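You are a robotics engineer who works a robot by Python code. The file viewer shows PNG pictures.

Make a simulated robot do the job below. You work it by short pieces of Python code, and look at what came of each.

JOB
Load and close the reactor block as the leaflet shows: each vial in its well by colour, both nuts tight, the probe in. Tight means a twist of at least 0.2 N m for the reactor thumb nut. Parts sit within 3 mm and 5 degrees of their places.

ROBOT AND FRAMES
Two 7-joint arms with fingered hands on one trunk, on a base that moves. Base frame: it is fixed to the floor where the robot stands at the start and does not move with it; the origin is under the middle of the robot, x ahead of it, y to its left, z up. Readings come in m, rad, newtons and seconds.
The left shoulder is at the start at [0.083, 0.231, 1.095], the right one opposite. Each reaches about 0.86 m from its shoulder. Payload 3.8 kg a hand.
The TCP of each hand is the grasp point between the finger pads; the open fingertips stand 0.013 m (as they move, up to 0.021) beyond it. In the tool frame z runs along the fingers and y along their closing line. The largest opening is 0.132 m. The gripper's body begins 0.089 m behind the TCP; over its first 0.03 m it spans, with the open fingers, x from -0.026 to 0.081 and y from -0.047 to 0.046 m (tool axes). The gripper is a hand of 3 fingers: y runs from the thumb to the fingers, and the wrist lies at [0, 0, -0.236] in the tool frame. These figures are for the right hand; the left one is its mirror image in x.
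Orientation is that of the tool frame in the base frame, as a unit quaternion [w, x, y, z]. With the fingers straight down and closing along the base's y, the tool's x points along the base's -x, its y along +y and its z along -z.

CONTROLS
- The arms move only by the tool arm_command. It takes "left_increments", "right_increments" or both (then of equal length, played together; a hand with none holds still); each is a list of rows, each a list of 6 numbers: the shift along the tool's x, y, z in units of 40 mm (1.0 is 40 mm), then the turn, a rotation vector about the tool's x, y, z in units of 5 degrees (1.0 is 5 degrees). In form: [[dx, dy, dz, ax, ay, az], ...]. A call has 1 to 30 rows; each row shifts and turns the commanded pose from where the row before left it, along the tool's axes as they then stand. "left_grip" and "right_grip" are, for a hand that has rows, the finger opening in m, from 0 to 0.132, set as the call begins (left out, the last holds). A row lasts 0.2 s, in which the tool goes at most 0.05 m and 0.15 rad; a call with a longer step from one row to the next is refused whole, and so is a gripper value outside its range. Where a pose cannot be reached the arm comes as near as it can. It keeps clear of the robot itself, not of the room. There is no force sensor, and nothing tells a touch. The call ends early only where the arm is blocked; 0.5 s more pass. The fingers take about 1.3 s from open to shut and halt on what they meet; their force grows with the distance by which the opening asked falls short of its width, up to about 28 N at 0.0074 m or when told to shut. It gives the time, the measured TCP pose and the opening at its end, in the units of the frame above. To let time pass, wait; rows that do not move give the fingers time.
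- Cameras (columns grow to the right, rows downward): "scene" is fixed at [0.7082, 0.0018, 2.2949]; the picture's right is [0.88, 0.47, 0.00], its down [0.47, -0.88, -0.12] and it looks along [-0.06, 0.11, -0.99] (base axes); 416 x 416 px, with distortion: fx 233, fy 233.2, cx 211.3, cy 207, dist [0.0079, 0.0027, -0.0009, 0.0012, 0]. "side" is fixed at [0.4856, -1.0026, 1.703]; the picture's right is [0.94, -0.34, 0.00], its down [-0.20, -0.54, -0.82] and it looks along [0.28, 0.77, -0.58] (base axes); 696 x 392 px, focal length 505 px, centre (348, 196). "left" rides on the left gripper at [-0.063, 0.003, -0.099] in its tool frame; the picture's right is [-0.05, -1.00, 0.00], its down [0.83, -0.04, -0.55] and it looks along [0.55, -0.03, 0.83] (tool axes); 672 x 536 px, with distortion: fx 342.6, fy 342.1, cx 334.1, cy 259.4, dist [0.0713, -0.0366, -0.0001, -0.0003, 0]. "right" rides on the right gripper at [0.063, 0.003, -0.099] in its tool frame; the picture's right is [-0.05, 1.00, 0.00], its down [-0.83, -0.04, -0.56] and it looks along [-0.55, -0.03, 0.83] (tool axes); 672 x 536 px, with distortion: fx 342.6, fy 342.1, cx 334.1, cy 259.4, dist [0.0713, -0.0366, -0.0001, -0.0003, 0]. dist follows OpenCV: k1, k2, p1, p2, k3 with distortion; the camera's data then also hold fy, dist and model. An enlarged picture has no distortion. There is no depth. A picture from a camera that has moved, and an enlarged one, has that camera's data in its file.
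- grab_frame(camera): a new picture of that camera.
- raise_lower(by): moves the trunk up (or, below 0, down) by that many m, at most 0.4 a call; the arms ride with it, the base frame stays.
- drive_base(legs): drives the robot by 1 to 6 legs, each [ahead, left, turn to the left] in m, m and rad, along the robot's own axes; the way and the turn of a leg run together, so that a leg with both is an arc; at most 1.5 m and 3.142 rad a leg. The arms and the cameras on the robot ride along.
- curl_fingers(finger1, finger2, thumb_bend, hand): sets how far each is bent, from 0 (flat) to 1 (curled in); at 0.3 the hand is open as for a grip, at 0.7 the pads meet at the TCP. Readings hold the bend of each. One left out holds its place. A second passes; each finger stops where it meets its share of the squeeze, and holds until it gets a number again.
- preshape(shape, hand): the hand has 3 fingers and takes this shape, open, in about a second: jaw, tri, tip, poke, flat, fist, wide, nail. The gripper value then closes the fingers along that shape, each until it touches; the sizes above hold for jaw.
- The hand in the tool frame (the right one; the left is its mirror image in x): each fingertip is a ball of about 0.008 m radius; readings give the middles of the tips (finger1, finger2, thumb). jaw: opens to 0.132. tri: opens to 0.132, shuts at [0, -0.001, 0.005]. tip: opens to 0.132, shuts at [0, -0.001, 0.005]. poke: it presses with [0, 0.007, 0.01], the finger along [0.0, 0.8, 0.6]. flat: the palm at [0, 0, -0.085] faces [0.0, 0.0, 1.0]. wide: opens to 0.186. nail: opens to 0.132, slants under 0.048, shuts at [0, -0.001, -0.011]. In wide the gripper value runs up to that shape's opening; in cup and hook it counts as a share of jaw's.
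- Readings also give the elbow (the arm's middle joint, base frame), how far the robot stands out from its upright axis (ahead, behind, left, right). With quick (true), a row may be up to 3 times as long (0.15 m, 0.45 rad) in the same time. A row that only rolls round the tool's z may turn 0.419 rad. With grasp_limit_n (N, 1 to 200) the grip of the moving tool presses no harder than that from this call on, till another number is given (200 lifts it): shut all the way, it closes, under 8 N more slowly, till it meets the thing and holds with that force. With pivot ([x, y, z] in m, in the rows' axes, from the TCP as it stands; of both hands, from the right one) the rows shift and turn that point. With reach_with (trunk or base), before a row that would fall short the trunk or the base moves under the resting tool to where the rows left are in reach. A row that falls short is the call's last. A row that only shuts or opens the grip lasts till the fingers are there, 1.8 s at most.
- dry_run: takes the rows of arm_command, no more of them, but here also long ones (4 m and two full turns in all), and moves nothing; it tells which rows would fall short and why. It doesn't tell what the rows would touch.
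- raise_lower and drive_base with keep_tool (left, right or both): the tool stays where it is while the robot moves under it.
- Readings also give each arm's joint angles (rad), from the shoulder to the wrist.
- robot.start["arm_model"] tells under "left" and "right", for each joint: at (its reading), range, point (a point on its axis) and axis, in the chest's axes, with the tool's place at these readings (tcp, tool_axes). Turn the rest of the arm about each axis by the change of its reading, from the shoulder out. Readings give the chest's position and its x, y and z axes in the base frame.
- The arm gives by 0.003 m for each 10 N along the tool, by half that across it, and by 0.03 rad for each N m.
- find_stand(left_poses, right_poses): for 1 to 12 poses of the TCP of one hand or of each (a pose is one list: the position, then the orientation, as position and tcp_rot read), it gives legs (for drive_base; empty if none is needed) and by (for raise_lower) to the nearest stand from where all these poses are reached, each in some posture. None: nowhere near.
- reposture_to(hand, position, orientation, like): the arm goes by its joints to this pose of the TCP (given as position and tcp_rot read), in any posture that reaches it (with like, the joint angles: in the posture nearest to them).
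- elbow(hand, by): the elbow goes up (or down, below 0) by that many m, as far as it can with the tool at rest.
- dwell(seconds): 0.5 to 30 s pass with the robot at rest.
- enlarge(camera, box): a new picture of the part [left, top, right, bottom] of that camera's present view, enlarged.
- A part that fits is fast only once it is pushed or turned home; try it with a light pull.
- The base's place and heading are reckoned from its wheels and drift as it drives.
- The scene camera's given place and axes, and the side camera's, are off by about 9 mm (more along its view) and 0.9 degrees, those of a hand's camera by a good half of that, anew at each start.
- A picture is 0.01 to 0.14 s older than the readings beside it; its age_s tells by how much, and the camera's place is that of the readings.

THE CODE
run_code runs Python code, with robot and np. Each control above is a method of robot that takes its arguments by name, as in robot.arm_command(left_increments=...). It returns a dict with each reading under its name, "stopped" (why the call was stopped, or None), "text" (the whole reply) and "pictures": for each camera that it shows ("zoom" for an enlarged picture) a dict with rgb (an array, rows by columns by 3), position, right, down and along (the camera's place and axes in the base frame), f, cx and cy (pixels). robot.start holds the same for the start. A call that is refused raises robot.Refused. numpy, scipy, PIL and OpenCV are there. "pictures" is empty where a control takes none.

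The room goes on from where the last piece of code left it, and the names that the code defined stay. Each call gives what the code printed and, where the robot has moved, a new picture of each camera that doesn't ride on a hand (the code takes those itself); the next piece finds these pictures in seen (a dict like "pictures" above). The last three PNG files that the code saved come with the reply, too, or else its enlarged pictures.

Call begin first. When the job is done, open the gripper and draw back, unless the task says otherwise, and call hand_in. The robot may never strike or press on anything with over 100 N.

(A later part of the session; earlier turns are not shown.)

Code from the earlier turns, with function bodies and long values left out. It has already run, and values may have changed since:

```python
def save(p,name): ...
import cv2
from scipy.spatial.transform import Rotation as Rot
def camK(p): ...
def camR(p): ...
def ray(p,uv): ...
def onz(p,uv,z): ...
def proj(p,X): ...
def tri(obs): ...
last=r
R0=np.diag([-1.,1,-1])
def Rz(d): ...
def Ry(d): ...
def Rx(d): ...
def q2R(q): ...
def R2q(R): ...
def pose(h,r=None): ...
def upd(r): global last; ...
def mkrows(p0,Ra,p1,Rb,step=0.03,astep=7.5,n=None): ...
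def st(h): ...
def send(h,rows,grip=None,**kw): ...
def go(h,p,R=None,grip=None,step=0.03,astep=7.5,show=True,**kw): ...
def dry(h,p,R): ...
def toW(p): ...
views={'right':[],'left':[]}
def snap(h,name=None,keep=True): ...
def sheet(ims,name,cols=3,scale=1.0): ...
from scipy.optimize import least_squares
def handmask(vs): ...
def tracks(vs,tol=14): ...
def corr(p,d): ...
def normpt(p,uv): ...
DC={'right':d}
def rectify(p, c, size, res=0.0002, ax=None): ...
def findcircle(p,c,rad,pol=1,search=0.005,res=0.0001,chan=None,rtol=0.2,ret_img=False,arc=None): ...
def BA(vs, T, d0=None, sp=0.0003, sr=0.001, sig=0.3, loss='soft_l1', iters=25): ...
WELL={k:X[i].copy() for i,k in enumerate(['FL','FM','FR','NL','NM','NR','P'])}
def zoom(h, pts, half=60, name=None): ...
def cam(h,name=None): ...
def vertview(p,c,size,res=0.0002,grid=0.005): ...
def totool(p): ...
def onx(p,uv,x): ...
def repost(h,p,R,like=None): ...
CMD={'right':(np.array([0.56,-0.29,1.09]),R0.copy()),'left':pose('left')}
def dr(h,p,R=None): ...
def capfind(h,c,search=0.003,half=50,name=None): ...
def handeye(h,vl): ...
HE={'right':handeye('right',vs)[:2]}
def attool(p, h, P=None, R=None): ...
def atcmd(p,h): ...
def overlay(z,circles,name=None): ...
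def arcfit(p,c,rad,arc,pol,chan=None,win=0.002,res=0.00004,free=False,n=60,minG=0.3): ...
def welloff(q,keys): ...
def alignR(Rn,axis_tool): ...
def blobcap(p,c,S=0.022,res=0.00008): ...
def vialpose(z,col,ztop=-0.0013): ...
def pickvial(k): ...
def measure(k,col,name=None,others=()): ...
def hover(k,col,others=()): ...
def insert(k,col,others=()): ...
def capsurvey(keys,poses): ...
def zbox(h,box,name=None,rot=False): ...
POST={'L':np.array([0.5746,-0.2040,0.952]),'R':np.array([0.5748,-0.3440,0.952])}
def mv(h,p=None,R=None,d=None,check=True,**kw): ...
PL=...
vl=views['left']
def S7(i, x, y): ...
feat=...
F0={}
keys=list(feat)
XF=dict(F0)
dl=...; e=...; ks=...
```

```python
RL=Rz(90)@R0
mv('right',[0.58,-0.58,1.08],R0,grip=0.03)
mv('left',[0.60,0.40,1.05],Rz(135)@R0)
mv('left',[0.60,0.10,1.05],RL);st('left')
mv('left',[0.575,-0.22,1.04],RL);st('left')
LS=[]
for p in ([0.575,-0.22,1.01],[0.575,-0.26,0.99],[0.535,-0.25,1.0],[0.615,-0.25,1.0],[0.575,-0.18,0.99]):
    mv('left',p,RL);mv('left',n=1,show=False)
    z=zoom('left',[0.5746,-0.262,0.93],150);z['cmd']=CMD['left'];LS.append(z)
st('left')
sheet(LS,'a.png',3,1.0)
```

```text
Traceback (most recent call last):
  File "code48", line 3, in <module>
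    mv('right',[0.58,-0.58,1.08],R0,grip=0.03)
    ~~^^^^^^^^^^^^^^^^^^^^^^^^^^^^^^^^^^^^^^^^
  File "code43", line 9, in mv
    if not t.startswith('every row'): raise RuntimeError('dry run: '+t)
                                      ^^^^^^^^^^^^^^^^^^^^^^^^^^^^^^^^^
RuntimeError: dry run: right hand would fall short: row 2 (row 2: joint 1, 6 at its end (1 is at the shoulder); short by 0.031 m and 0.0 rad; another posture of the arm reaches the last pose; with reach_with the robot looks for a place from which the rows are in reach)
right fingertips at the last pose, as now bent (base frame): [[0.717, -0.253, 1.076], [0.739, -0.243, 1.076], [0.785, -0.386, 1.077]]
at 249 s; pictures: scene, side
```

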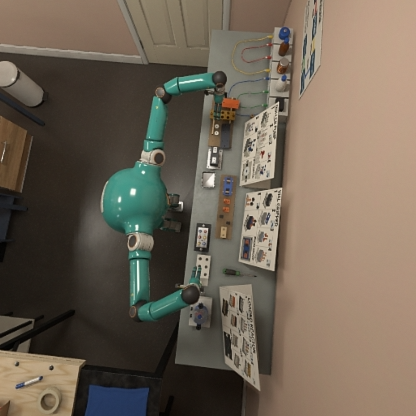

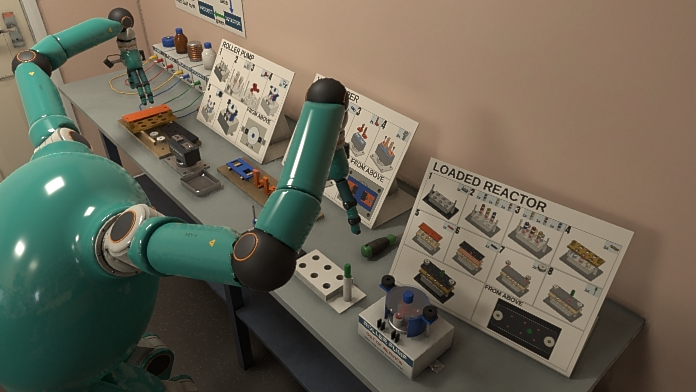

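```python
mv('right',[0.575,-0.50,1.04],R0)
mv('right',[0.575,-0.50,1.03],RL);st('right')
mv('left',[0.60,0.40,1.05],Rz(135)@R0)
mv('left',[0.60,0.10,1.05],RL);st('left')
mv('left',[0.575,-0.22,1.04],RL);st('left')
LS=[]
for p in ([0.575,-0.22,1.01],[0.575,-0.26,0.99],[0.535,-0.25,1.0],[0.615,-0.25,1.0],[0.575,-0.18,0.99]):
    mv('left',p,RL);mv('left',n=1,show=False)
    z=zoom('left',[0.5746,-0.262,0.93],150);z['cmd']=CMD['left'];LS.append(z)
st('left')
sheet(LS+[cam('right')],'a.png',3,1.0)
```

```text
r cmd [ 0.575 -0.5    1.04 ] err mm [-1.  -0.4  0.5] deg [-0.2   0.16 -0.09] w 0.1311 
r cmd [ 0.575 -0.5    1.03 ] err mm [-0.8  1.   0.7] deg [-0.1  -0.06  0.24] w 0.1311 
right p [ 0.5742 -0.499   1.0307] yaw,pitch,roll [90.24 -0.06 -0.1 ] w 0.1311 q [2.417, 1.937, -1.529, 2.0, 1.976, -1.833, -2.539] t 252.2
l cmd [0.6  0.4  1.05] err mm [1.  1.2 2.1] deg [ 0.19 -0.13  0.06] w 0.1319 
l cmd [0.6  0.1  1.05] err mm [ 1.1 -1.4  0.9] deg [ 0.35 -0.32  0.24] w 0.1319 
left p [0.6011 0.0986 1.0509] yaw,pitch,roll [90.24 -0.32  0.35] w 0.1319 q [2.166, 1.365, -1.03, 2.009, -1.089, 1.874, 1.257] t 256.5
l cmd [ 0.575 -0.22   1.04 ] err mm [ 3.1 -0.8  1.3] deg [ 0.19 -0.29  0.5 ] w 0.1319 
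left p [ 0.5781 -0.2208  1.0413] yaw,pitch,roll [90.5  -0.28  0.19] w 0.1319 q [2.433, 0.433, -1.199, 1.47, -1.19, 1.74, 1.639] t 259.1
l cmd [ 0.575 -0.22   1.01 ] err mm [2.5 1.1 2.4] deg [ 0.   -0.41  0.5 ] w 0.1319 
l cmd [ 0.575 -0.26   0.99 ] err mm [2.  0.  2.8] deg [ 0.19 -0.29  0.34] w 0.1319 
l cmd [ 0.535 -0.25   1.   ] err mm [ 0.9 -1.   1.5] deg [-0.1  -0.06 -0.17] w 0.1319 
l cmd [ 0.615 -0.25   1.   ] err mm [1.7 1.2 1.5] deg [-0.06  0.1  -0.17] w 0.1319 
l cmd [ 0.575 -0.18   0.99 ] err mm [1.4 1.2 1.3] deg [-0.29 -0.19 -0.01] w 0.1319 
left p [ 0.5765 -0.179   0.9911] yaw,pitch,roll [89.92 -0.06 -0.1 ] w 0.1319 q [2.32, 0.557, -1.227, 1.702, -1.241, 1.66, 1.688] t 265.3
at 265 s; pictures: scene, side
```

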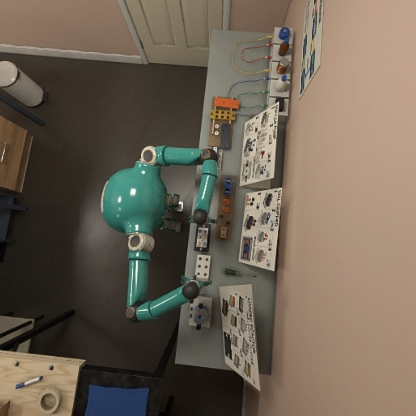

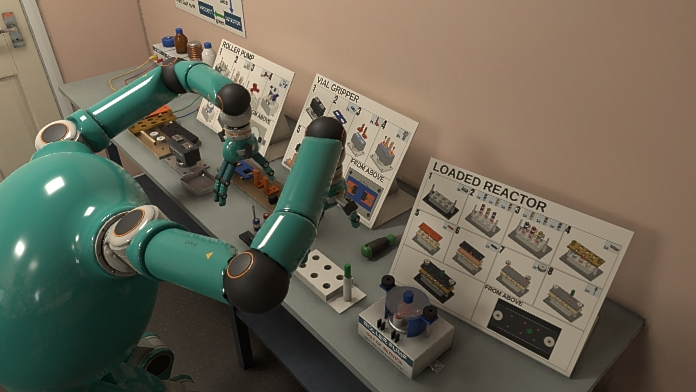

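```python
b=np.array([0.0017,0,0.0014])
CMD['left']=(CMD['left'][0]+b,CMD['left'][1])
for z in LS: z['cmd']=(z['cmd'][0]+b,z['cmd'][1])
sheet(LS[:4],'a.png',2,1.0);sheet([LS[4],cam('right')],'b.png',2,1.0)
```

```text
at 265 s; pictures: a.png, b.png
```

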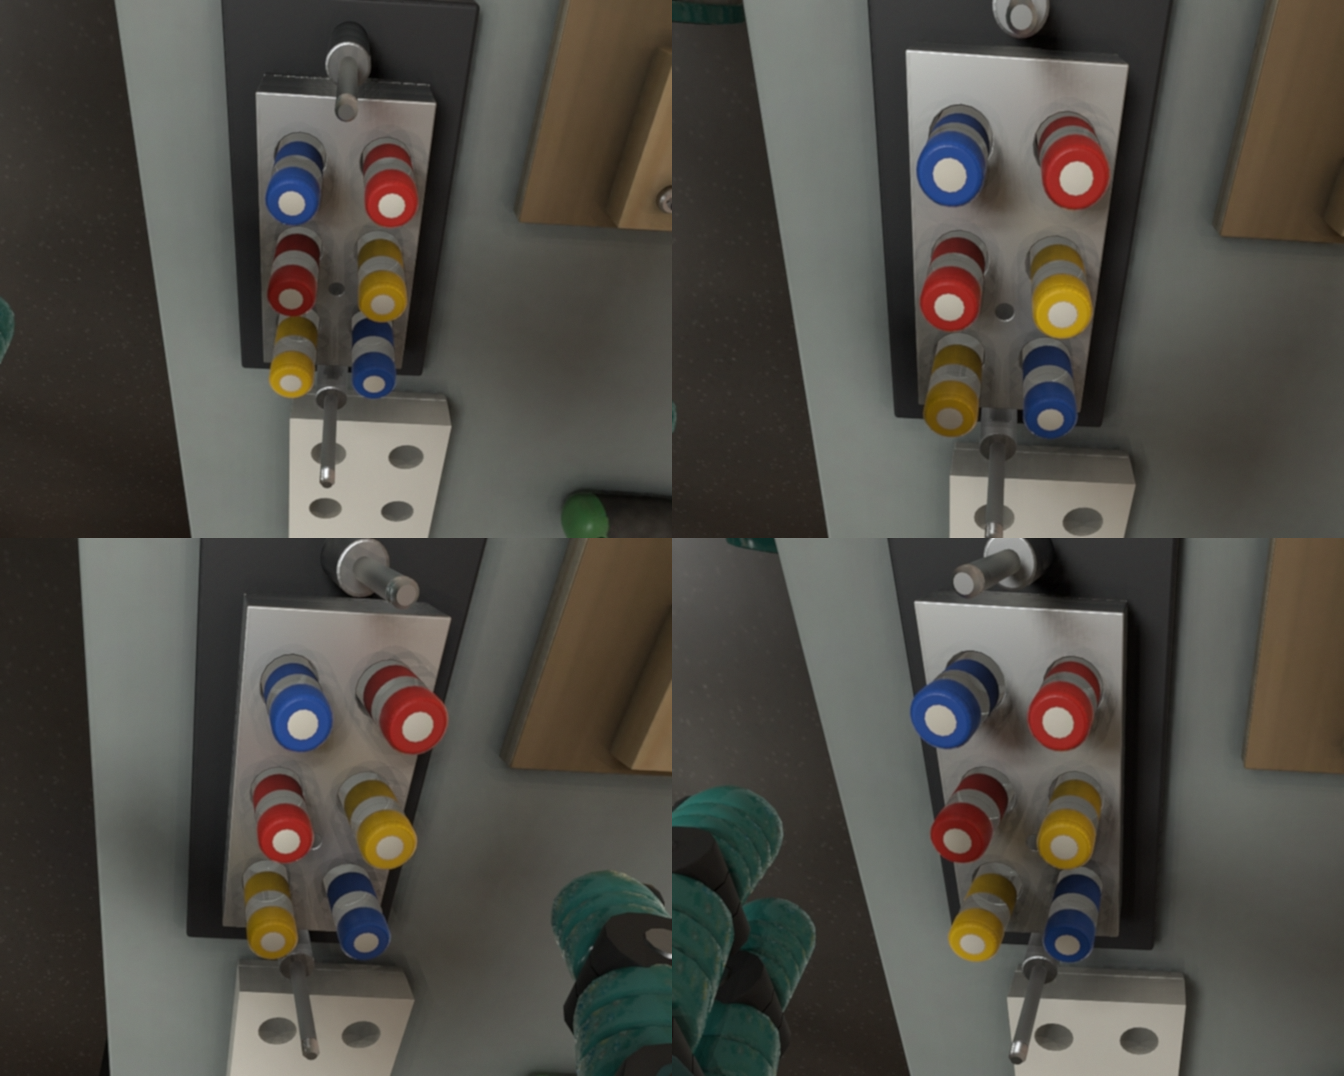

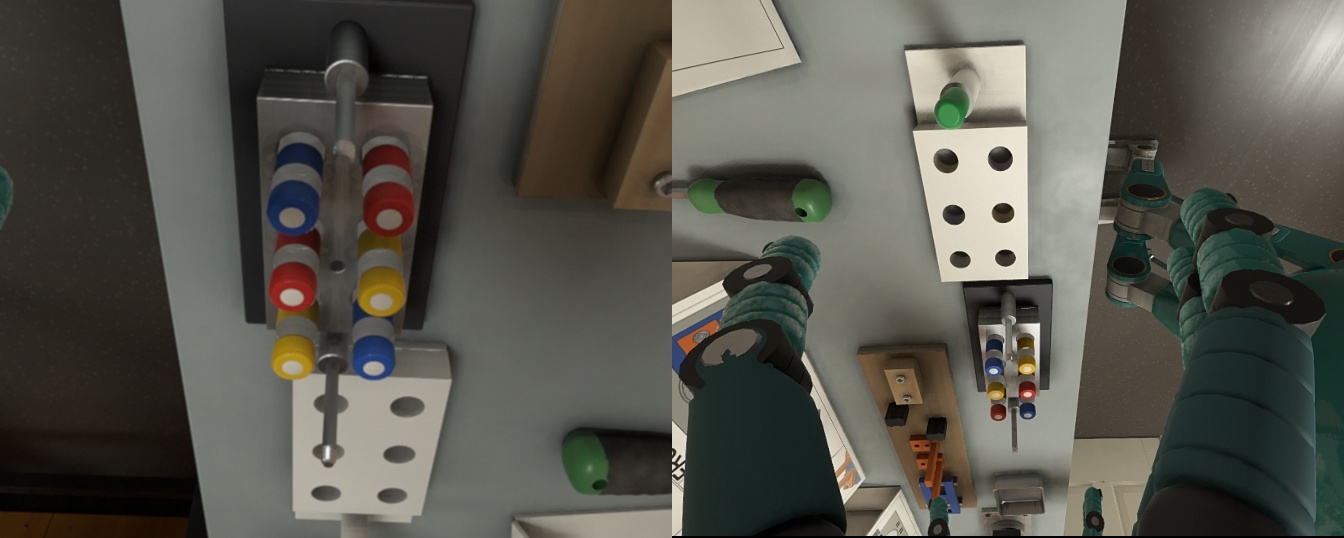

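```python
PLo=[(0,(346,111)),(1,(1021-672,17)),(2,(407,596-538)),(3,(964-672,583-538)),(4,(344,156))]
PRo=[(0,(327,484)),(2,(311,1054-538)),(3,(1016-672,1058-538)),(4,(328,463))]
LC=[attool(z,'left',*z['cmd']) for z in LS]
for n,l in(('L',PLo),('R',PRo)):
    print(n,tri([(LS[i],uv) for i,uv in l]),tri([(LC[i],uv) for i,uv in l]))
T_=[];
for k in ['FL','FM','FR','NL','NM','NR']:
    o=[]
    for i,s in enumerate(LC):
        b=blobcap(s,WELL[k]+[0,0,0.037])
        if b:o.append((i,proj(s,b[0])))
    X,e=tri([(LC[i],uv) for i,uv in o]);X2,e=tri([(LS[i],uv) for i,uv in o]);print(k,((X-WELL[k])*1000).round(2),((X2-WELL[k])*1000).round(2),len(o))
for n,l in(('L',PLo),('R',PRo)):
    print(n,np.array([onz(LC[i],uv,0.952)-POST[n] for i,uv in l])[:,:2].T*1000)
```

```text
L (array([ 0.5752, -0.2041,  0.9478]), [0.0005083044532376136, 0.0010102552311404796, 0.0008342168882029511, 8.714225351682159e-05, 0.0006430376938763647]) (array([ 0.5752, -0.2037,  0.9509]), [0.0008799089090436543, 0.0005023444401183058, 0.0005841571163845714, 0.0005581134288415533, 0.0009812782957570668])
R (array([ 0.5756, -0.3462,  0.9487]), [0.0006239361582204865, 7.330410029840978e-05, 0.0003900933309568927, 0.000372627419748465]) (array([ 0.5754, -0.3434,  0.9512]), [0.00158436263386094, 0.0007066245864935043, 0.0006274902747205621, 0.0008995429874086235])
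FL [ 0.69  0.94 37.12] [ 1.16 -0.13 33.75] 5
FM [ 1.02  0.75 36.85] [ 1.54 -1.17 33.54] 5
FR [ 0.82  1.22 36.61] [ 1.38 -1.49 33.38] 5
NL [ 0.69  0.02 37.58] [ 0.42 -1.21 33.92] 5
NM [ 0.37  1.38 37.41] [ 0.15 -0.7  33.81] 5
NR [ 0.36  0.16 37.14] [ 0.2  -2.77 33.65] 5
L [[-0.3023  0.2785  0.7982  0.6909  1.4054]
 [ 0.5799  0.7366  0.102  -0.1328  1.5695]]
R [[-0.9554  0.6095  1.066   1.4888]
 [ 1.1789  2.3599  0.6787  2.166 ]]
at 265 s; pictures: none, as the robot has not moved
```

```python
POSTL={'L':np.array([0.5752,-0.2036,0.951]),'R':np.array([0.5754,-0.3435,0.951])}
RG=Rz(180.25)@R0
mv('left',[0.575,-0.18,1.05],RL)
mv('left',[0.60,0.10,1.05],RL,show=False)
mv('left',[0.60,0.40,1.04],Rz(135)@R0,show=False)
mv('left',[0.6225,0.5147,1.0],RG,grip=0.07);st('left')
mv('left',n=1)
p=cam('left','a.png');q=atcmd(p,'left')
def topview(p,c,size,res=0.0002,grid=0.01):
    c=np.array(c,float);im=rectify(p,c,size,res).copy();H,W=im.shape[:2]
    for u in np.arange(np.ceil((c[0]-size[1]/2)/grid)*grid,c[0]+size[1]/2,grid):
        y=int(round((H-1)/2-(u-c[0])/res));cv2.line(im,(0,y),(8,y),(0,255,0),1);cv2.putText(im,'%d'%round(u*1000),(10,y+4),0,0.35,(0,255,0),1)
    for v in np.arange(np.ceil((c[1]-size[0]/2)/grid)*grid,c[1]+size[0]/2,grid):
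        x=int(round((W-1)/2-(v-c[1])/res));cv2.line(im,(x,0),(x,8),(0,255,0),1);cv2.putText(im,'%d'%round(v*1000),(x-12,20),0,0.35,(0,255,0),1)
    return im
save(topview(corr(vl[13],dl),[0.63,0.50,0.896],(0.28,0.2),0.00025),'b.png')
```

```text
l cmd [ 0.575 -0.18   1.05 ] err mm [-0.9  1.5  0.7] deg [-0.25 -0.03 -0.08] w 0.1319 
l cmd [0.6225 0.5147 1.    ] err mm [-0.6 -0.4 -0.6] deg [-0.32  0.18  0.14] w 0.0642 
left p [0.6219 0.5143 0.9994] yaw,pitch,roll [-179.61    0.18   -0.32] w 0.0642 q [1.81, 1.899, -1.196, 1.253, -1.346, 1.78, 1.414] t 272.9
l cmd [0.6225 0.5147 1.    ] err mm [-0.5 -0.  -0.8] deg [-0.23  0.04  0.14] w 0.0687
at 273 s; pictures: scene, side, a.png, b.png
```

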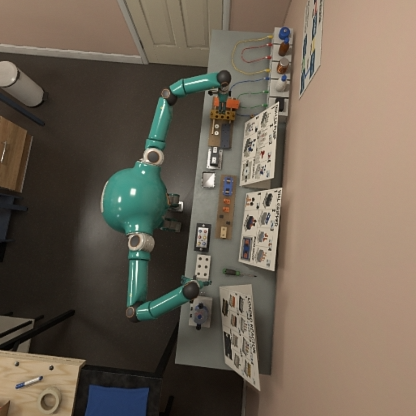

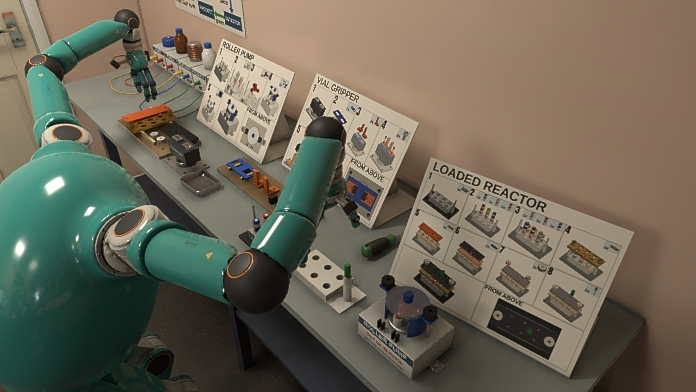

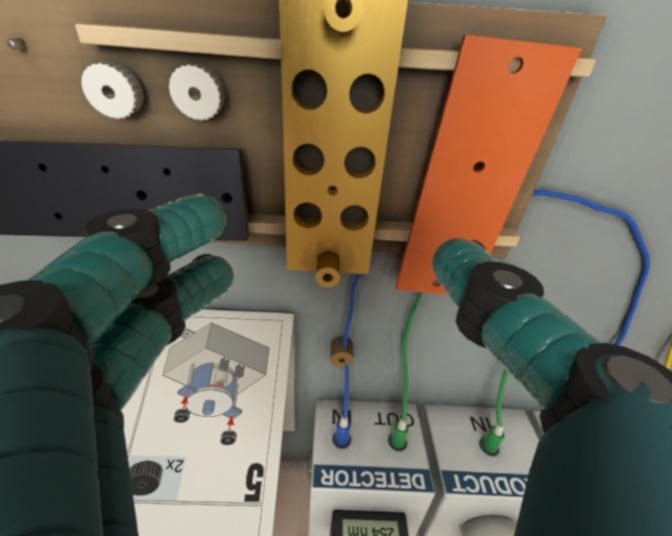

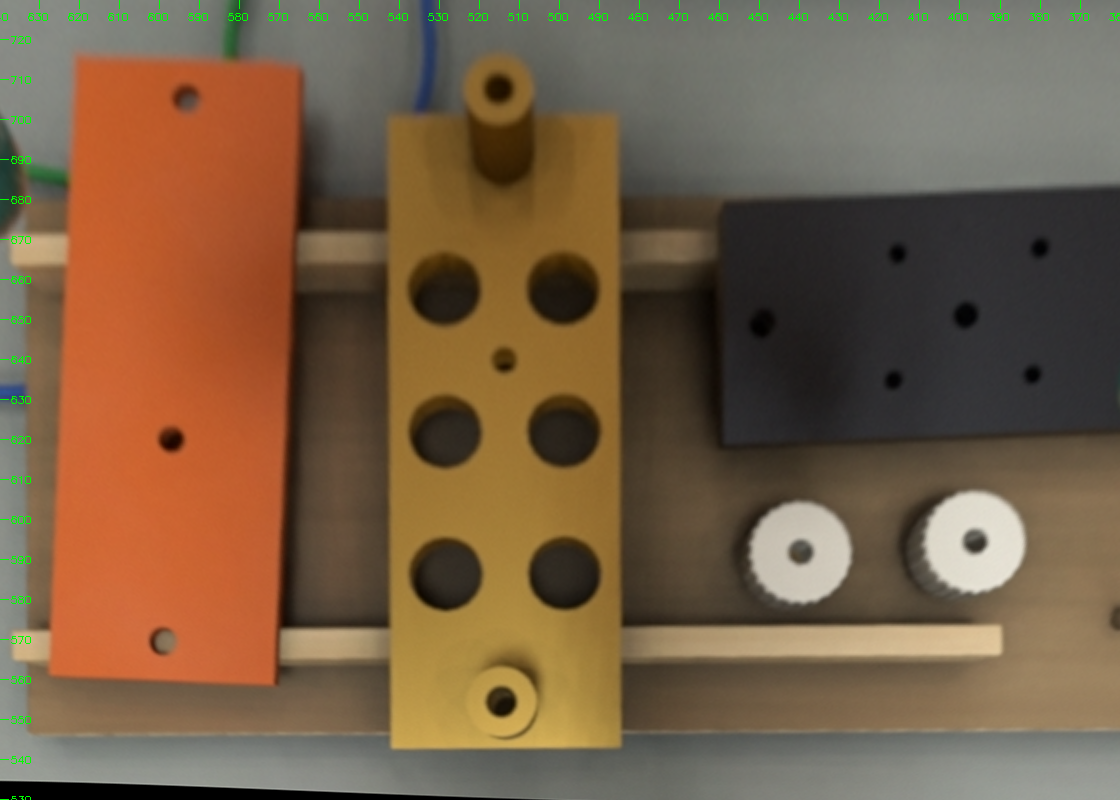

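```python
# plate frame: x along the long axis towards the probe hole's end, z up, origin on the top face
GP=[((x,y,0),0.009) for x in(-0.036,0,0.036) for y in(-0.015,0.015)]+[((0.018,0,0),0.003),((-0.07,0,0.02),0.00325),((0.07,0,0.02),0.00325)]
def fitplate(q,model,P,R,search=0.003,dof=6,name=None,pol=1,verbose=True):
    """q: camera in W, P,R: guess of the part's pose; returns refined pose"""
    for rnd in range(2):
        obs=[]
        for m,rad in model:
            c=P+R@np.array(m);uv=proj(q,c)
            if not(5<uv[0]<q['rgb'].shape[1]-5 and 5<uv[1]<q['rgb'].shape[0]-5): continue
            f=findcircle(q,c,rad,pol=pol,search=search if rnd==0 else 0.0012,res=0.00012,rtol=0.25 if rad<0.005 else 0.1)
            if f and f['inl']>0.6 and abs(f['r']-rad)<0.0006: obs.append((np.array(m),f['uv']))
        M=np.array([o[0] for o in obs]);U=np.array([o[1] for o in obs])
        def un(x):
            x=x if dof==6 else (np.r_[x[:3],0,0,x[3]] if dof==4 else np.r_[x[:2],0,0,0,x[2]])
            return P+x[:3],Rot.from_rotvec(x[3:]).as_matrix()@R
        def f(x):
            p,r=un(x);return (proj(q,p+M@r.T)-U).ravel()
        s=least_squares(f,np.zeros(dof),x_scale=0.001,loss='soft_l1',f_scale=0.4);P,R=un(s.x)
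    if verbose: print('fit',len(obs),'pts rms px',np.sqrt(np.mean(s.fun**2)).round(2),'P',P,'ypr',Rot.from_matrix(R).as_euler('ZYX',degrees=True).round(2))
    if name: overlay(q,[(P+R@np.array(m),rad,(0,255,0)) for m,rad in model],name)
    return P,R
gP,gR=fitplate(q,GP,np.array([0.6225,0.5147,0.896]),Rz(0.25))
mv('left',[0.6225,0.5147,0.93],grip=0.066,step=0.02);mv('left',n=1)
q=atcmd(cam('left'),'left');gP,gR=fitplate(q,GP,gP,gR,name='a.png');print(last['left_fingertips'])
```

```text
fit 9 pts rms px 0.06 P [0.6238 0.515  0.8955] ypr [0.1  0.15 0.  ]
l cmd [0.6225 0.5147 0.93  ] err mm [-1.2  0.5 -0.5] deg [-0.2   0.16  0.  ] w 0.065 
l cmd [0.6225 0.5147 0.93  ] err mm [-1.4  0.5 -0.2] deg [-0.22  0.04  0.  ] w 0.065 
fit 8 pts rms px 0.05 P [0.6241 0.5146 0.8951] ypr [0.15 0.05 0.06]
[[-0.0123, 0.04, 0.0052], [0.0127, 0.0398, 0.0046], [0.0003, -0.0411, 0.0034]]
at 275 s; pictures: scene, side, a.png
```

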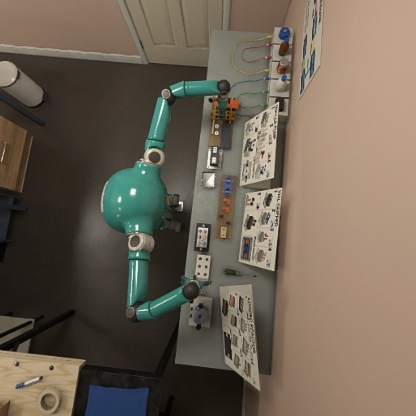

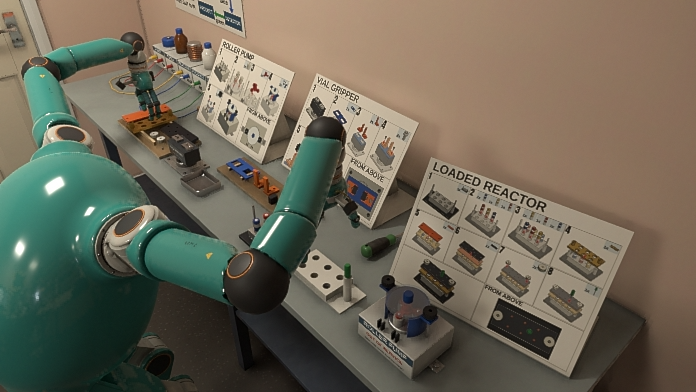

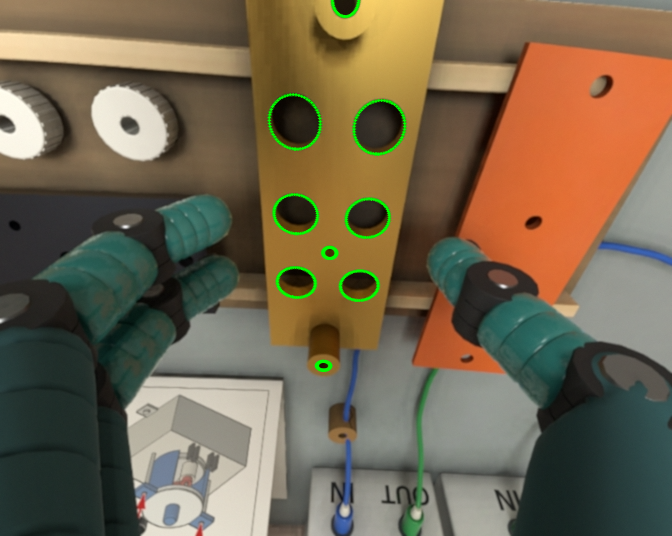

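```python
mv('left',[gP[0]-0.007,gP[1]-0.0005,0.8960],step=0.008)
q=atcmd(cam('left','a.png'),'left');gP,gR=fitplate(q,GP,gP,gR)
mv('left',grip=0.0,grasp_limit_n=18);mv('left',n=2);print(last['left_fingertips'])
q=atcmd(cam('left'),'left');gP,gR=fitplate(q,GP,gP,gR)
def inhand(h,P,R):
    p,r=CMD[h];return r.T@(P-p),r.T@R
def fromhand(h,T):
    p,r=CMD[h];return p+r@T[0],r@T[1]
TH=inhand('left',gP,gR);print(TH[0]*1000)
mv('left',d=[0,0,0.02],step=0.005)
q=atcmd(cam('left'),'left');gP,gR=fitplate(q,GP,*fromhand('left',TH),name='b.png');TH=inhand('left',gP,gR);print(TH[0]*1000)
```

```text
l cmd [0.6171 0.5141 0.896 ] err mm [-1.4  0.2  0.7] deg [-0.22  0.04  0.  ] w 0.065 
fit 9 pts rms px 0.06 P [0.6239 0.5149 0.8957] ypr [0.16 0.01 0.03]
l cmd [0.6171 0.5141 0.896 ] err mm [-1.3  0.3  0.8] deg [-0.23  0.04  0.14] w 0.0523 
l cmd [0.6171 0.5141 0.896 ] err mm [-1.3  0.2  0.9] deg [-0.22  0.04  0.  ] w 0.052 
[[-0.0123, 0.0335, 0.0046], [0.0126, 0.0342, 0.0055], [0.0003, -0.0345, 0.0042]]
fit 9 pts rms px 0.07 P [0.624  0.5146 0.8955] ypr [0.19 0.05 0.09]
[ 6.8695 -0.4781  0.5219]
l cmd [0.6171 0.5141 0.916 ] err mm [-0.2  1.4  1. ] deg [-0.22  0.04  0.  ] w 0.052 
fit 9 pts rms px 0.07 P [0.624  0.5145 0.9153] ypr [0.18 0.79 0.25]
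[ 6.8736 -0.4462  0.7053]
at 279 s; pictures: scene, side, a.png, b.png
```

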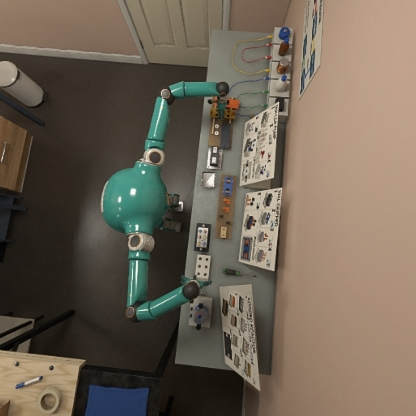

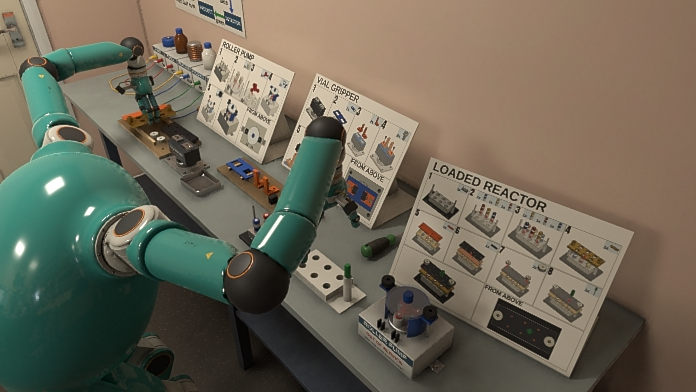

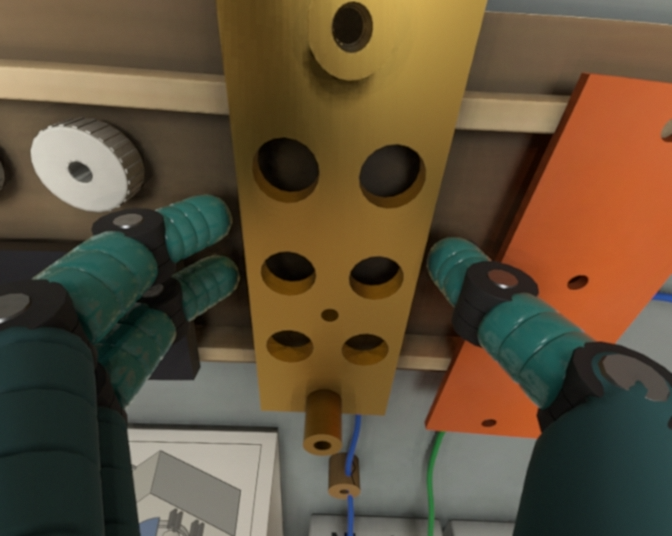

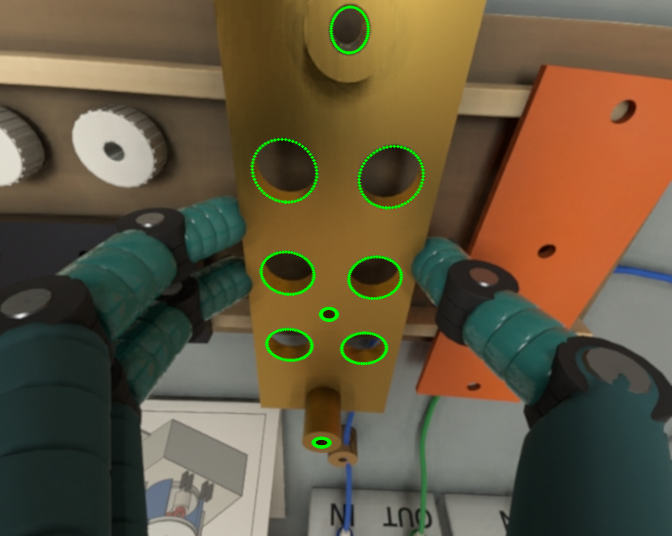

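```python
mv('left',[0.61,0.50,1.02],step=0.02,show=False)
mv('left',[0.60,0.36,1.04],Rz(135)@R0,step=0.025,show=False)
mv('left',[0.59,0.10,1.04],RL,step=0.025,show=False)
mv('left',[0.575,-0.24,1.02],RL,step=0.025,show=False)
q=atcmd(cam('left'),'left');gP,gR=fitplate(q,GP,*fromhand('left',TH));TH=inhand('left',gP,gR);print(TH[0]*1000)
CEN=(POSTL['L']+POSTL['R'])/2;RB=Rz(np.degrees(np.arctan2(*(POSTL['R']-POSTL['L'])[[1,0]])))
def putpart(h,T,P,R,**kw):
    r=R@T[1].T;return mv(h,np.array(P)-r@T[0],r,**kw)
putpart('left',TH,[CEN[0],CEN[1],0.951+0.008+0.012],RB,step=0.015);mv('left',n=1)
p=cam('left');q=atcmd(p,'left');gP,gR=fitplate(q,GP,*fromhand('left',TH),name='a.png');TH=inhand('left',gP,gR);print(TH[0]*1000)
z=zoom('left',POSTL['L'],60);zq=atcmd(z,'left')
overlay(zq,[(POSTL['L'],0.002,(255,0,255)),(gP+gR@np.array([-0.07,0,-0.008]),0.00325,(0,255,0))],'b.png')
zr=zoom('right',[0.575,-0.31,0.95],60,'c.png')
```

```text
fit 6 pts rms px 0.05 P [ 0.5756 -0.247   1.0192] ypr [-90.05   1.55   0.44]
[ 7.0313 -0.5711  0.8052]
l cmd [ 0.5747 -0.2665  0.9716] err mm [0.3 2.6 1. ] deg [-0.01 -0.38  0.11] w 0.0514 
l cmd [ 0.5747 -0.2665  0.9716] err mm [0.4 2.5 1.1] deg [-0.01 -0.38  0.11] w 0.0514 
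fit 5 pts rms px 0.04 P [ 0.5753 -0.2736  0.9709] ypr [-89.91  -0.    -0.15]
[ 7.0899 -0.5642  0.9083]
at 290 s; pictures: scene, side, a.png, b.png, c.png
```

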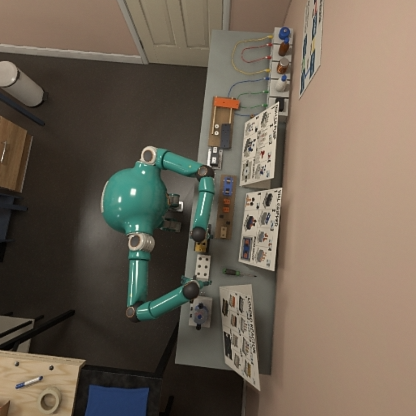

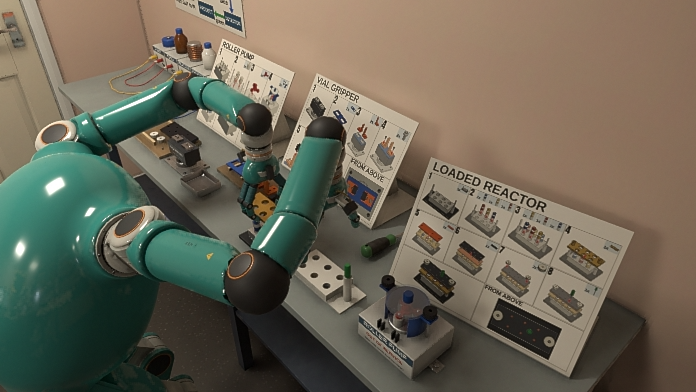

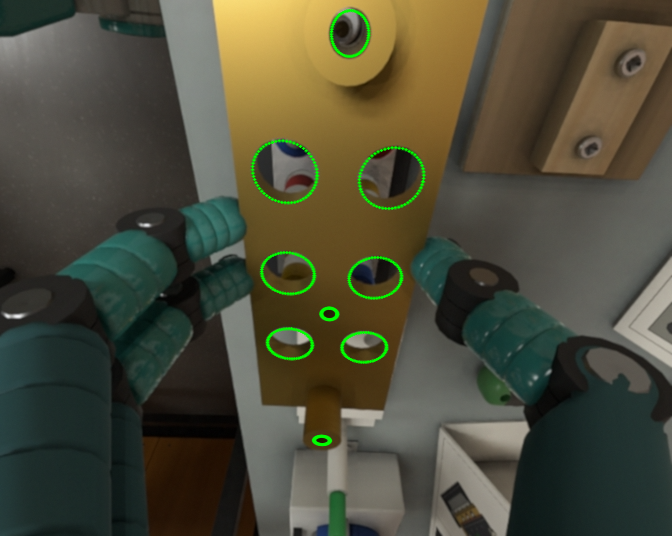

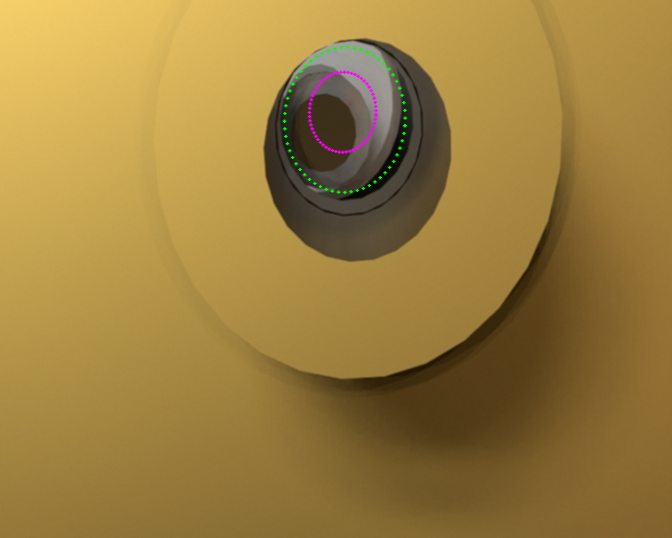

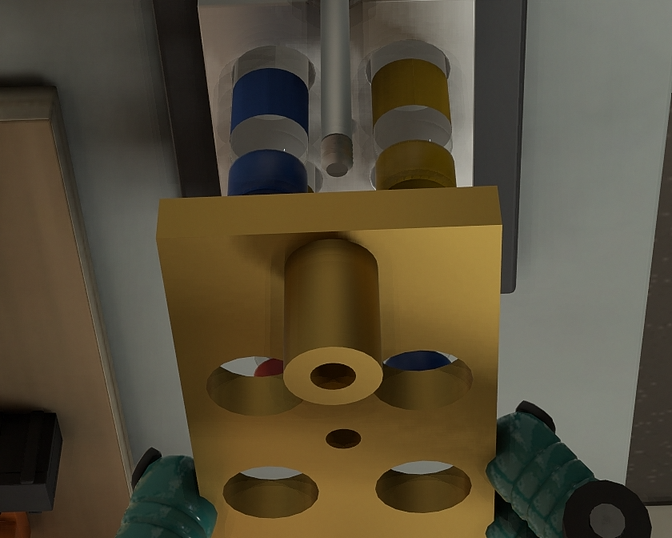

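```python
tipL=onz(zq,(325,133),0.951);hL=gP+gR@np.array([-0.07,0,-0.008]);print('L post-hole',(tipL-hL)*1000)
f=findcircle(zq,tipL,0.0019,pol=1,search=0.0006,res=0.00003);print(f)
f=findcircle(zq,gP+gR@np.array([-0.07,0,0.02]),0.00325,pol=1,search=0.001,res=0.00004);print(f,gP+gR@np.array([-0.07,0,0.02]))
zr2=atcmd(zr,'right')
tipR=onz(zr2,(337,170),0.951);bR=onz(zr2,(333,376),0.991);print('R',tipR,bR,(tipR-bR)*1000)
for uv in((157,238),(503,225),(160,200),(499,187)): print(onz(zr2,uv,0.971 if uv[1]>210 else 0.963))
```

```text
L post-hole [ -0.9228  -1.0955 -11.8947]
{'c': array([ 0.5741, -0.2047,  0.951 ]), 'r': np.float64(0.001965584271028129), 'rms': 1.2691964219199751e-05, 'inl': np.float64(0.8611111111111112), 'uv': array([322.8846, 132.7833])}
{'c': array([ 0.5753, -0.2036,  0.9909]), 'r': np.float64(0.0036672018296800353), 'rms': 3.310306371883848e-05, 'inl': np.float64(0.9444444444444444), 'uv': array([357.0459, 153.5125])} [ 0.5752 -0.2036  0.9909]
R [ 0.5751 -0.3423  0.951 ] [ 0.5763 -0.3414  0.991 ] [ -1.1954  -0.91   -40.    ]
[ 0.6053 -0.3512  0.971 ]
[ 0.5473 -0.3516  0.971 ]
[ 0.6055 -0.3508  0.963 ]
[ 0.5471 -0.3512  0.963 ]
at 290 s; pictures: none, as the robot has not moved
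```

```python
GP=[((x,y,0),0.009) for x in(-0.036,0,0.036) for y in(-0.015,0.015)]+[((0.018,0,0),0.003),((-0.07,0,0.02),0.0036),((0.07,0,0.02),0.0036)]
def chk_guide():
    global gP,gR,TH
    q=atcmd(cam('left'),'left');gP,gR=fitplate(q,GP,*fromhand('left',TH));TH=inhand('left',gP,gR)
    z=zoom('left',POSTL['L'],60);zq=atcmd(z,'left')
    hL=gP+gR@np.array([-0.07,0,-0.008])
    f=findcircle(zq,[hL[0],hL[1],0.951],0.00196,pol=0+1,search=0.0015,res=0.00003)
    if f: print('L post-hole',(f['c']-hL)*1000,f['inl'],f['r'])
    overlay(zq,[(hL,0.0036,(0,255,0))]+([(f['c'],0.00196,(255,0,255))] if f else []),'b.png')
    zr=atcmd(zoom('right',[0.575,-0.325,gP[2]-0.01],60),'right')
    hR=gP+gR@np.array([0.07,0,0.02])
    g=findcircle(zr,hR,0.0036,search=0.003);print('R boss',g['c'],g['inl'],'vs post',(np.array([0.5751,-0.3430,0.951])-g['c'])*1000)
    overlay(zr,[(g['c'],0.0036,(0,255,0)),([0.5751,-0.3423,0.951],0.002,(255,0,255))],'c.png')
mv('left',d=[-0.0011,-0.0011,-0.009],step=0.004);mv('left',n=1)
chk_guide()
```

```text
l cmd [ 0.5736 -0.2676  0.9626] err mm [1.4 1.6 0.2] deg [-0.01 -0.38  0.11] w 0.0514 
l cmd [ 0.5736 -0.2676  0.9626] err mm [1.4 1.6 0.2] deg [-0.01 -0.38  0.11] w 0.0514 
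fit 5 pts rms px 0.04 P [ 0.5742 -0.2747  0.9619] ypr [-89.91   0.01  -0.13]
L post-hole [ 0.2829  0.8571 -2.9291] 0.7777777777777778 0.0019532600075379803
R boss [ 0.5751 -0.3426  0.9819] 1.0 vs post [ -0.0426  -0.4183 -30.8965]
at 291 s; pictures: scene, side, b.png, c.png
```

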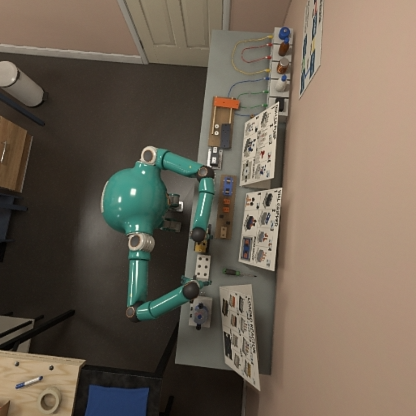

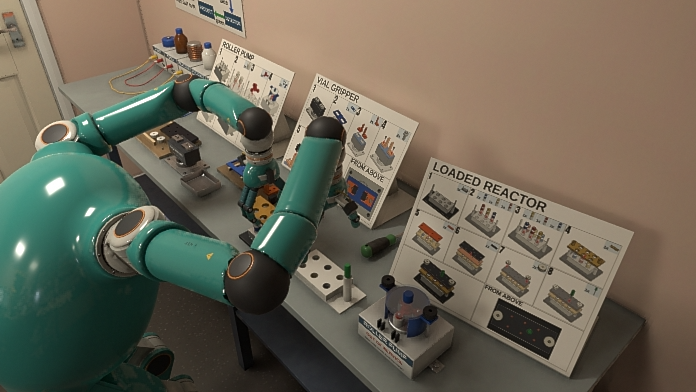

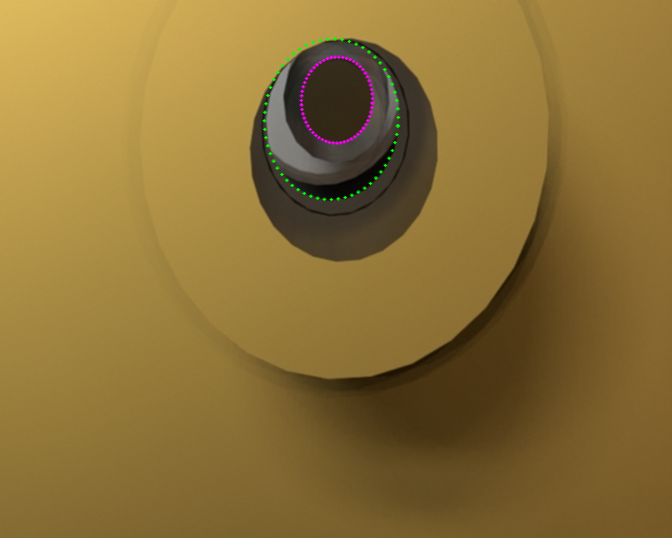

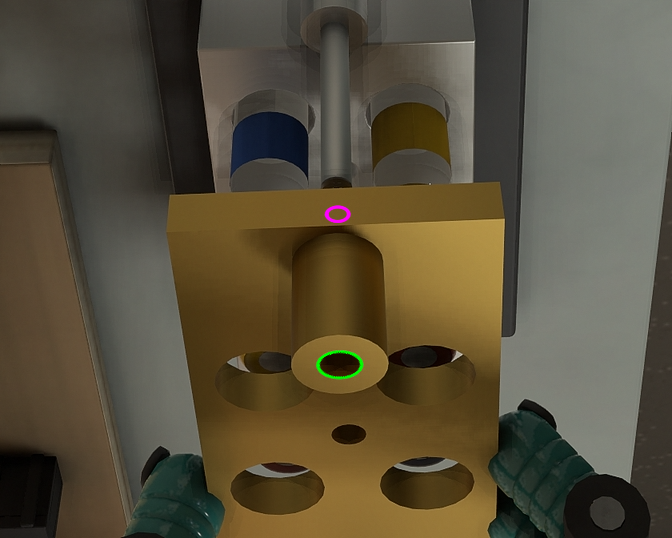

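```python
def chk2(model,name=None):
    global gP,gR,TH
    P0,R0_=fromhand('left',TH)
    q=atcmd(cam('left'),'left');gP,gR=fitplate(q,model,P0,R0_,name=name);TH=inhand('left',gP,gR)
    s=np.linalg.norm(gP-P0)*1000;a=np.degrees(np.linalg.norm(Rot.from_matrix(gR@R0_.T).as_rotvec()));print('   slip %.2f mm %.2f deg'%(s,a));return s,a
mv('left',d=[0.00015,0.0006,-0.001]);
for dz in (0.004,0.004,0.008):
    mv('left',d=[0,0,-dz],step=0.002);s,a=chk2(GP)
    if s>0.6 or a>0.6: break
z=zoom('left',POSTL['L'],60,'b.png');zr=zoom('right',[0.575,-0.325,0.935],60,'c.png')
```

```text
l cmd [ 0.5738 -0.267   0.9616] err mm [0.3 0.3 1. ] deg [-0.01 -0.38  0.11] w 0.0514 
l cmd [ 0.5738 -0.267   0.9576] err mm [0.1 0.5 1.3] deg [-0.01 -0.38  0.11] w 0.0514 
fit 5 pts rms px 0.05 P [ 0.5743 -0.2742  0.9567] ypr [-89.94  -0.06  -0.2 ]
   slip 0.20 mm 0.11 deg
l cmd [ 0.5738 -0.267   0.9536] err mm [ 0.4 -0.1  1.2] deg [-0.01 -0.38  0.11] w 0.0514 
fit 5 pts rms px 0.04 P [ 0.5743 -0.2742  0.9528] ypr [-89.92  -0.02  -0.13]
   slip 0.07 mm 0.08 deg
l cmd [ 0.5738 -0.267   0.9456] err mm [-0.1  0.   0.8] deg [-0.01 -0.38  0.11] w 0.0514 
fit 5 pts rms px 0.05 P [ 0.5744 -0.2742  0.9448] ypr [-89.91   0.01  -0.12]
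   slip 0.04 mm 0.03 deg
at 295 s; pictures: scene, side, b.png, c.png
```

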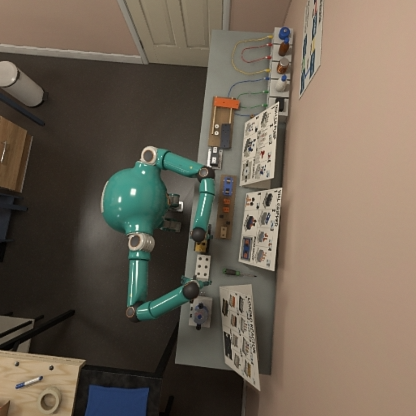

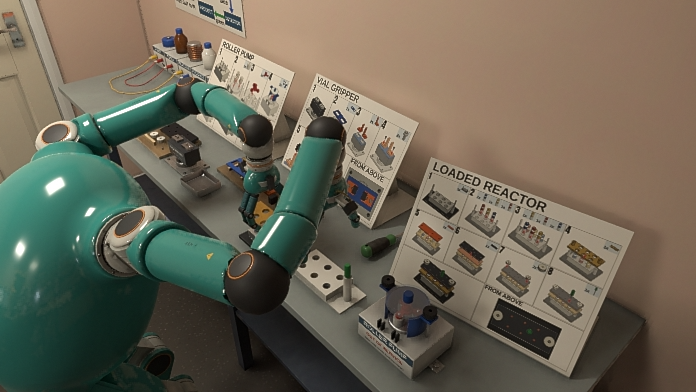

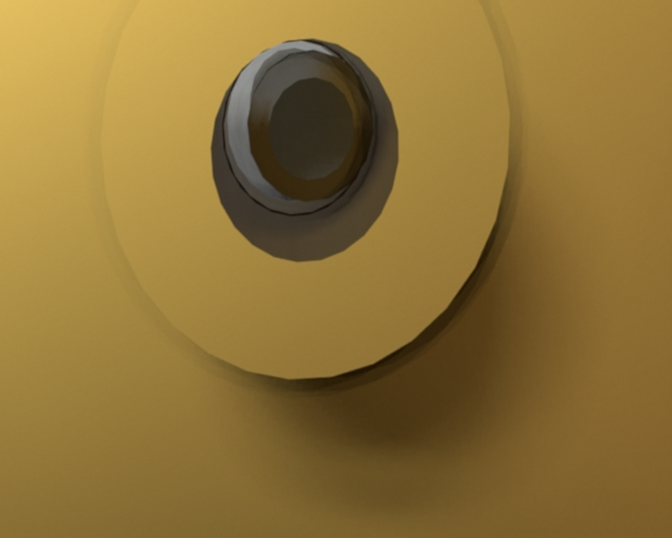

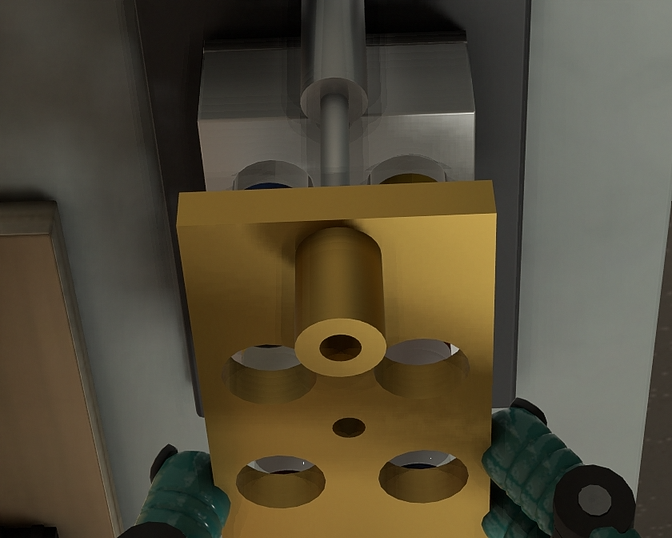

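```python
mv('left',d=[0.0004,0.0002,-0.002]);chk2(GP)
for dz in (0.002,0.002,0.003,0.005,0.005,0.005,0.004):
    mv('left',d=[0,0,-dz],step=0.002);s,a=chk2(GP)
    if s>0.6 or a>0.6: break
p=cam('left','b.png');zr=zoom('right',[0.575,-0.325,0.92],60,'c.png')
```

```text
l cmd [ 0.5742 -0.2668  0.9436] err mm [0.  0.6 1.4] deg [-0.01 -0.38  0.11] w 0.0514 
fit 5 pts rms px 0.07 P [ 0.5748 -0.274   0.9428] ypr [-89.91   0.01  -0.15]
   slip 0.03 mm 0.02 deg
l cmd [ 0.5742 -0.2668  0.9416] err mm [0.3 0.5 0.9] deg [-0.01 -0.38  0.11] w 0.0514 
fit 6 pts rms px 0.12 P [ 0.5748 -0.274   0.9408] ypr [-89.92   0.04  -0.06]
   slip 0.03 mm 0.09 deg
l cmd [ 0.5742 -0.2668  0.9396] err mm [0.5 0.2 1.4] deg [-0.01 -0.38  0.11] w 0.0514 
fit 6 pts rms px 0.15 P [ 0.5748 -0.274   0.9388] ypr [-89.9    0.02  -0.1 ]
   slip 0.03 mm 0.05 deg
l cmd [ 0.5742 -0.2668  0.9366] err mm [ 1.4 -0.3  2.7] deg [-0.01 -0.38  0.11] w 0.0514 
fit 7 pts rms px 0.31 P [ 0.5748 -0.274   0.9357] ypr [-89.93  -0.05   0.02]
   slip 0.12 mm 0.14 deg
l cmd [ 0.5742 -0.2668  0.9316] err mm [ 0.8 -0.5  1.4] deg [-0.01 -0.38  0.11] w 0.0514 
fit 5 pts rms px 0.02 P [ 0.5748 -0.2739  0.9308] ypr [-89.9    0.11  -0.15]
   slip 0.18 mm 0.23 deg
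l cmd [ 0.5742 -0.2668  0.9266] err mm [ 0.4 -1.1  1. ] deg [-0.01 -0.38  0.11] w 0.0514 
fit 3 pts rms px 0.0 P [ 0.5749 -0.2744  0.9251] ypr [-90.16  -0.9    0.77]
   slip 0.87 mm 1.39 deg
at 299 s; pictures: scene, side, b.png, c.png
```

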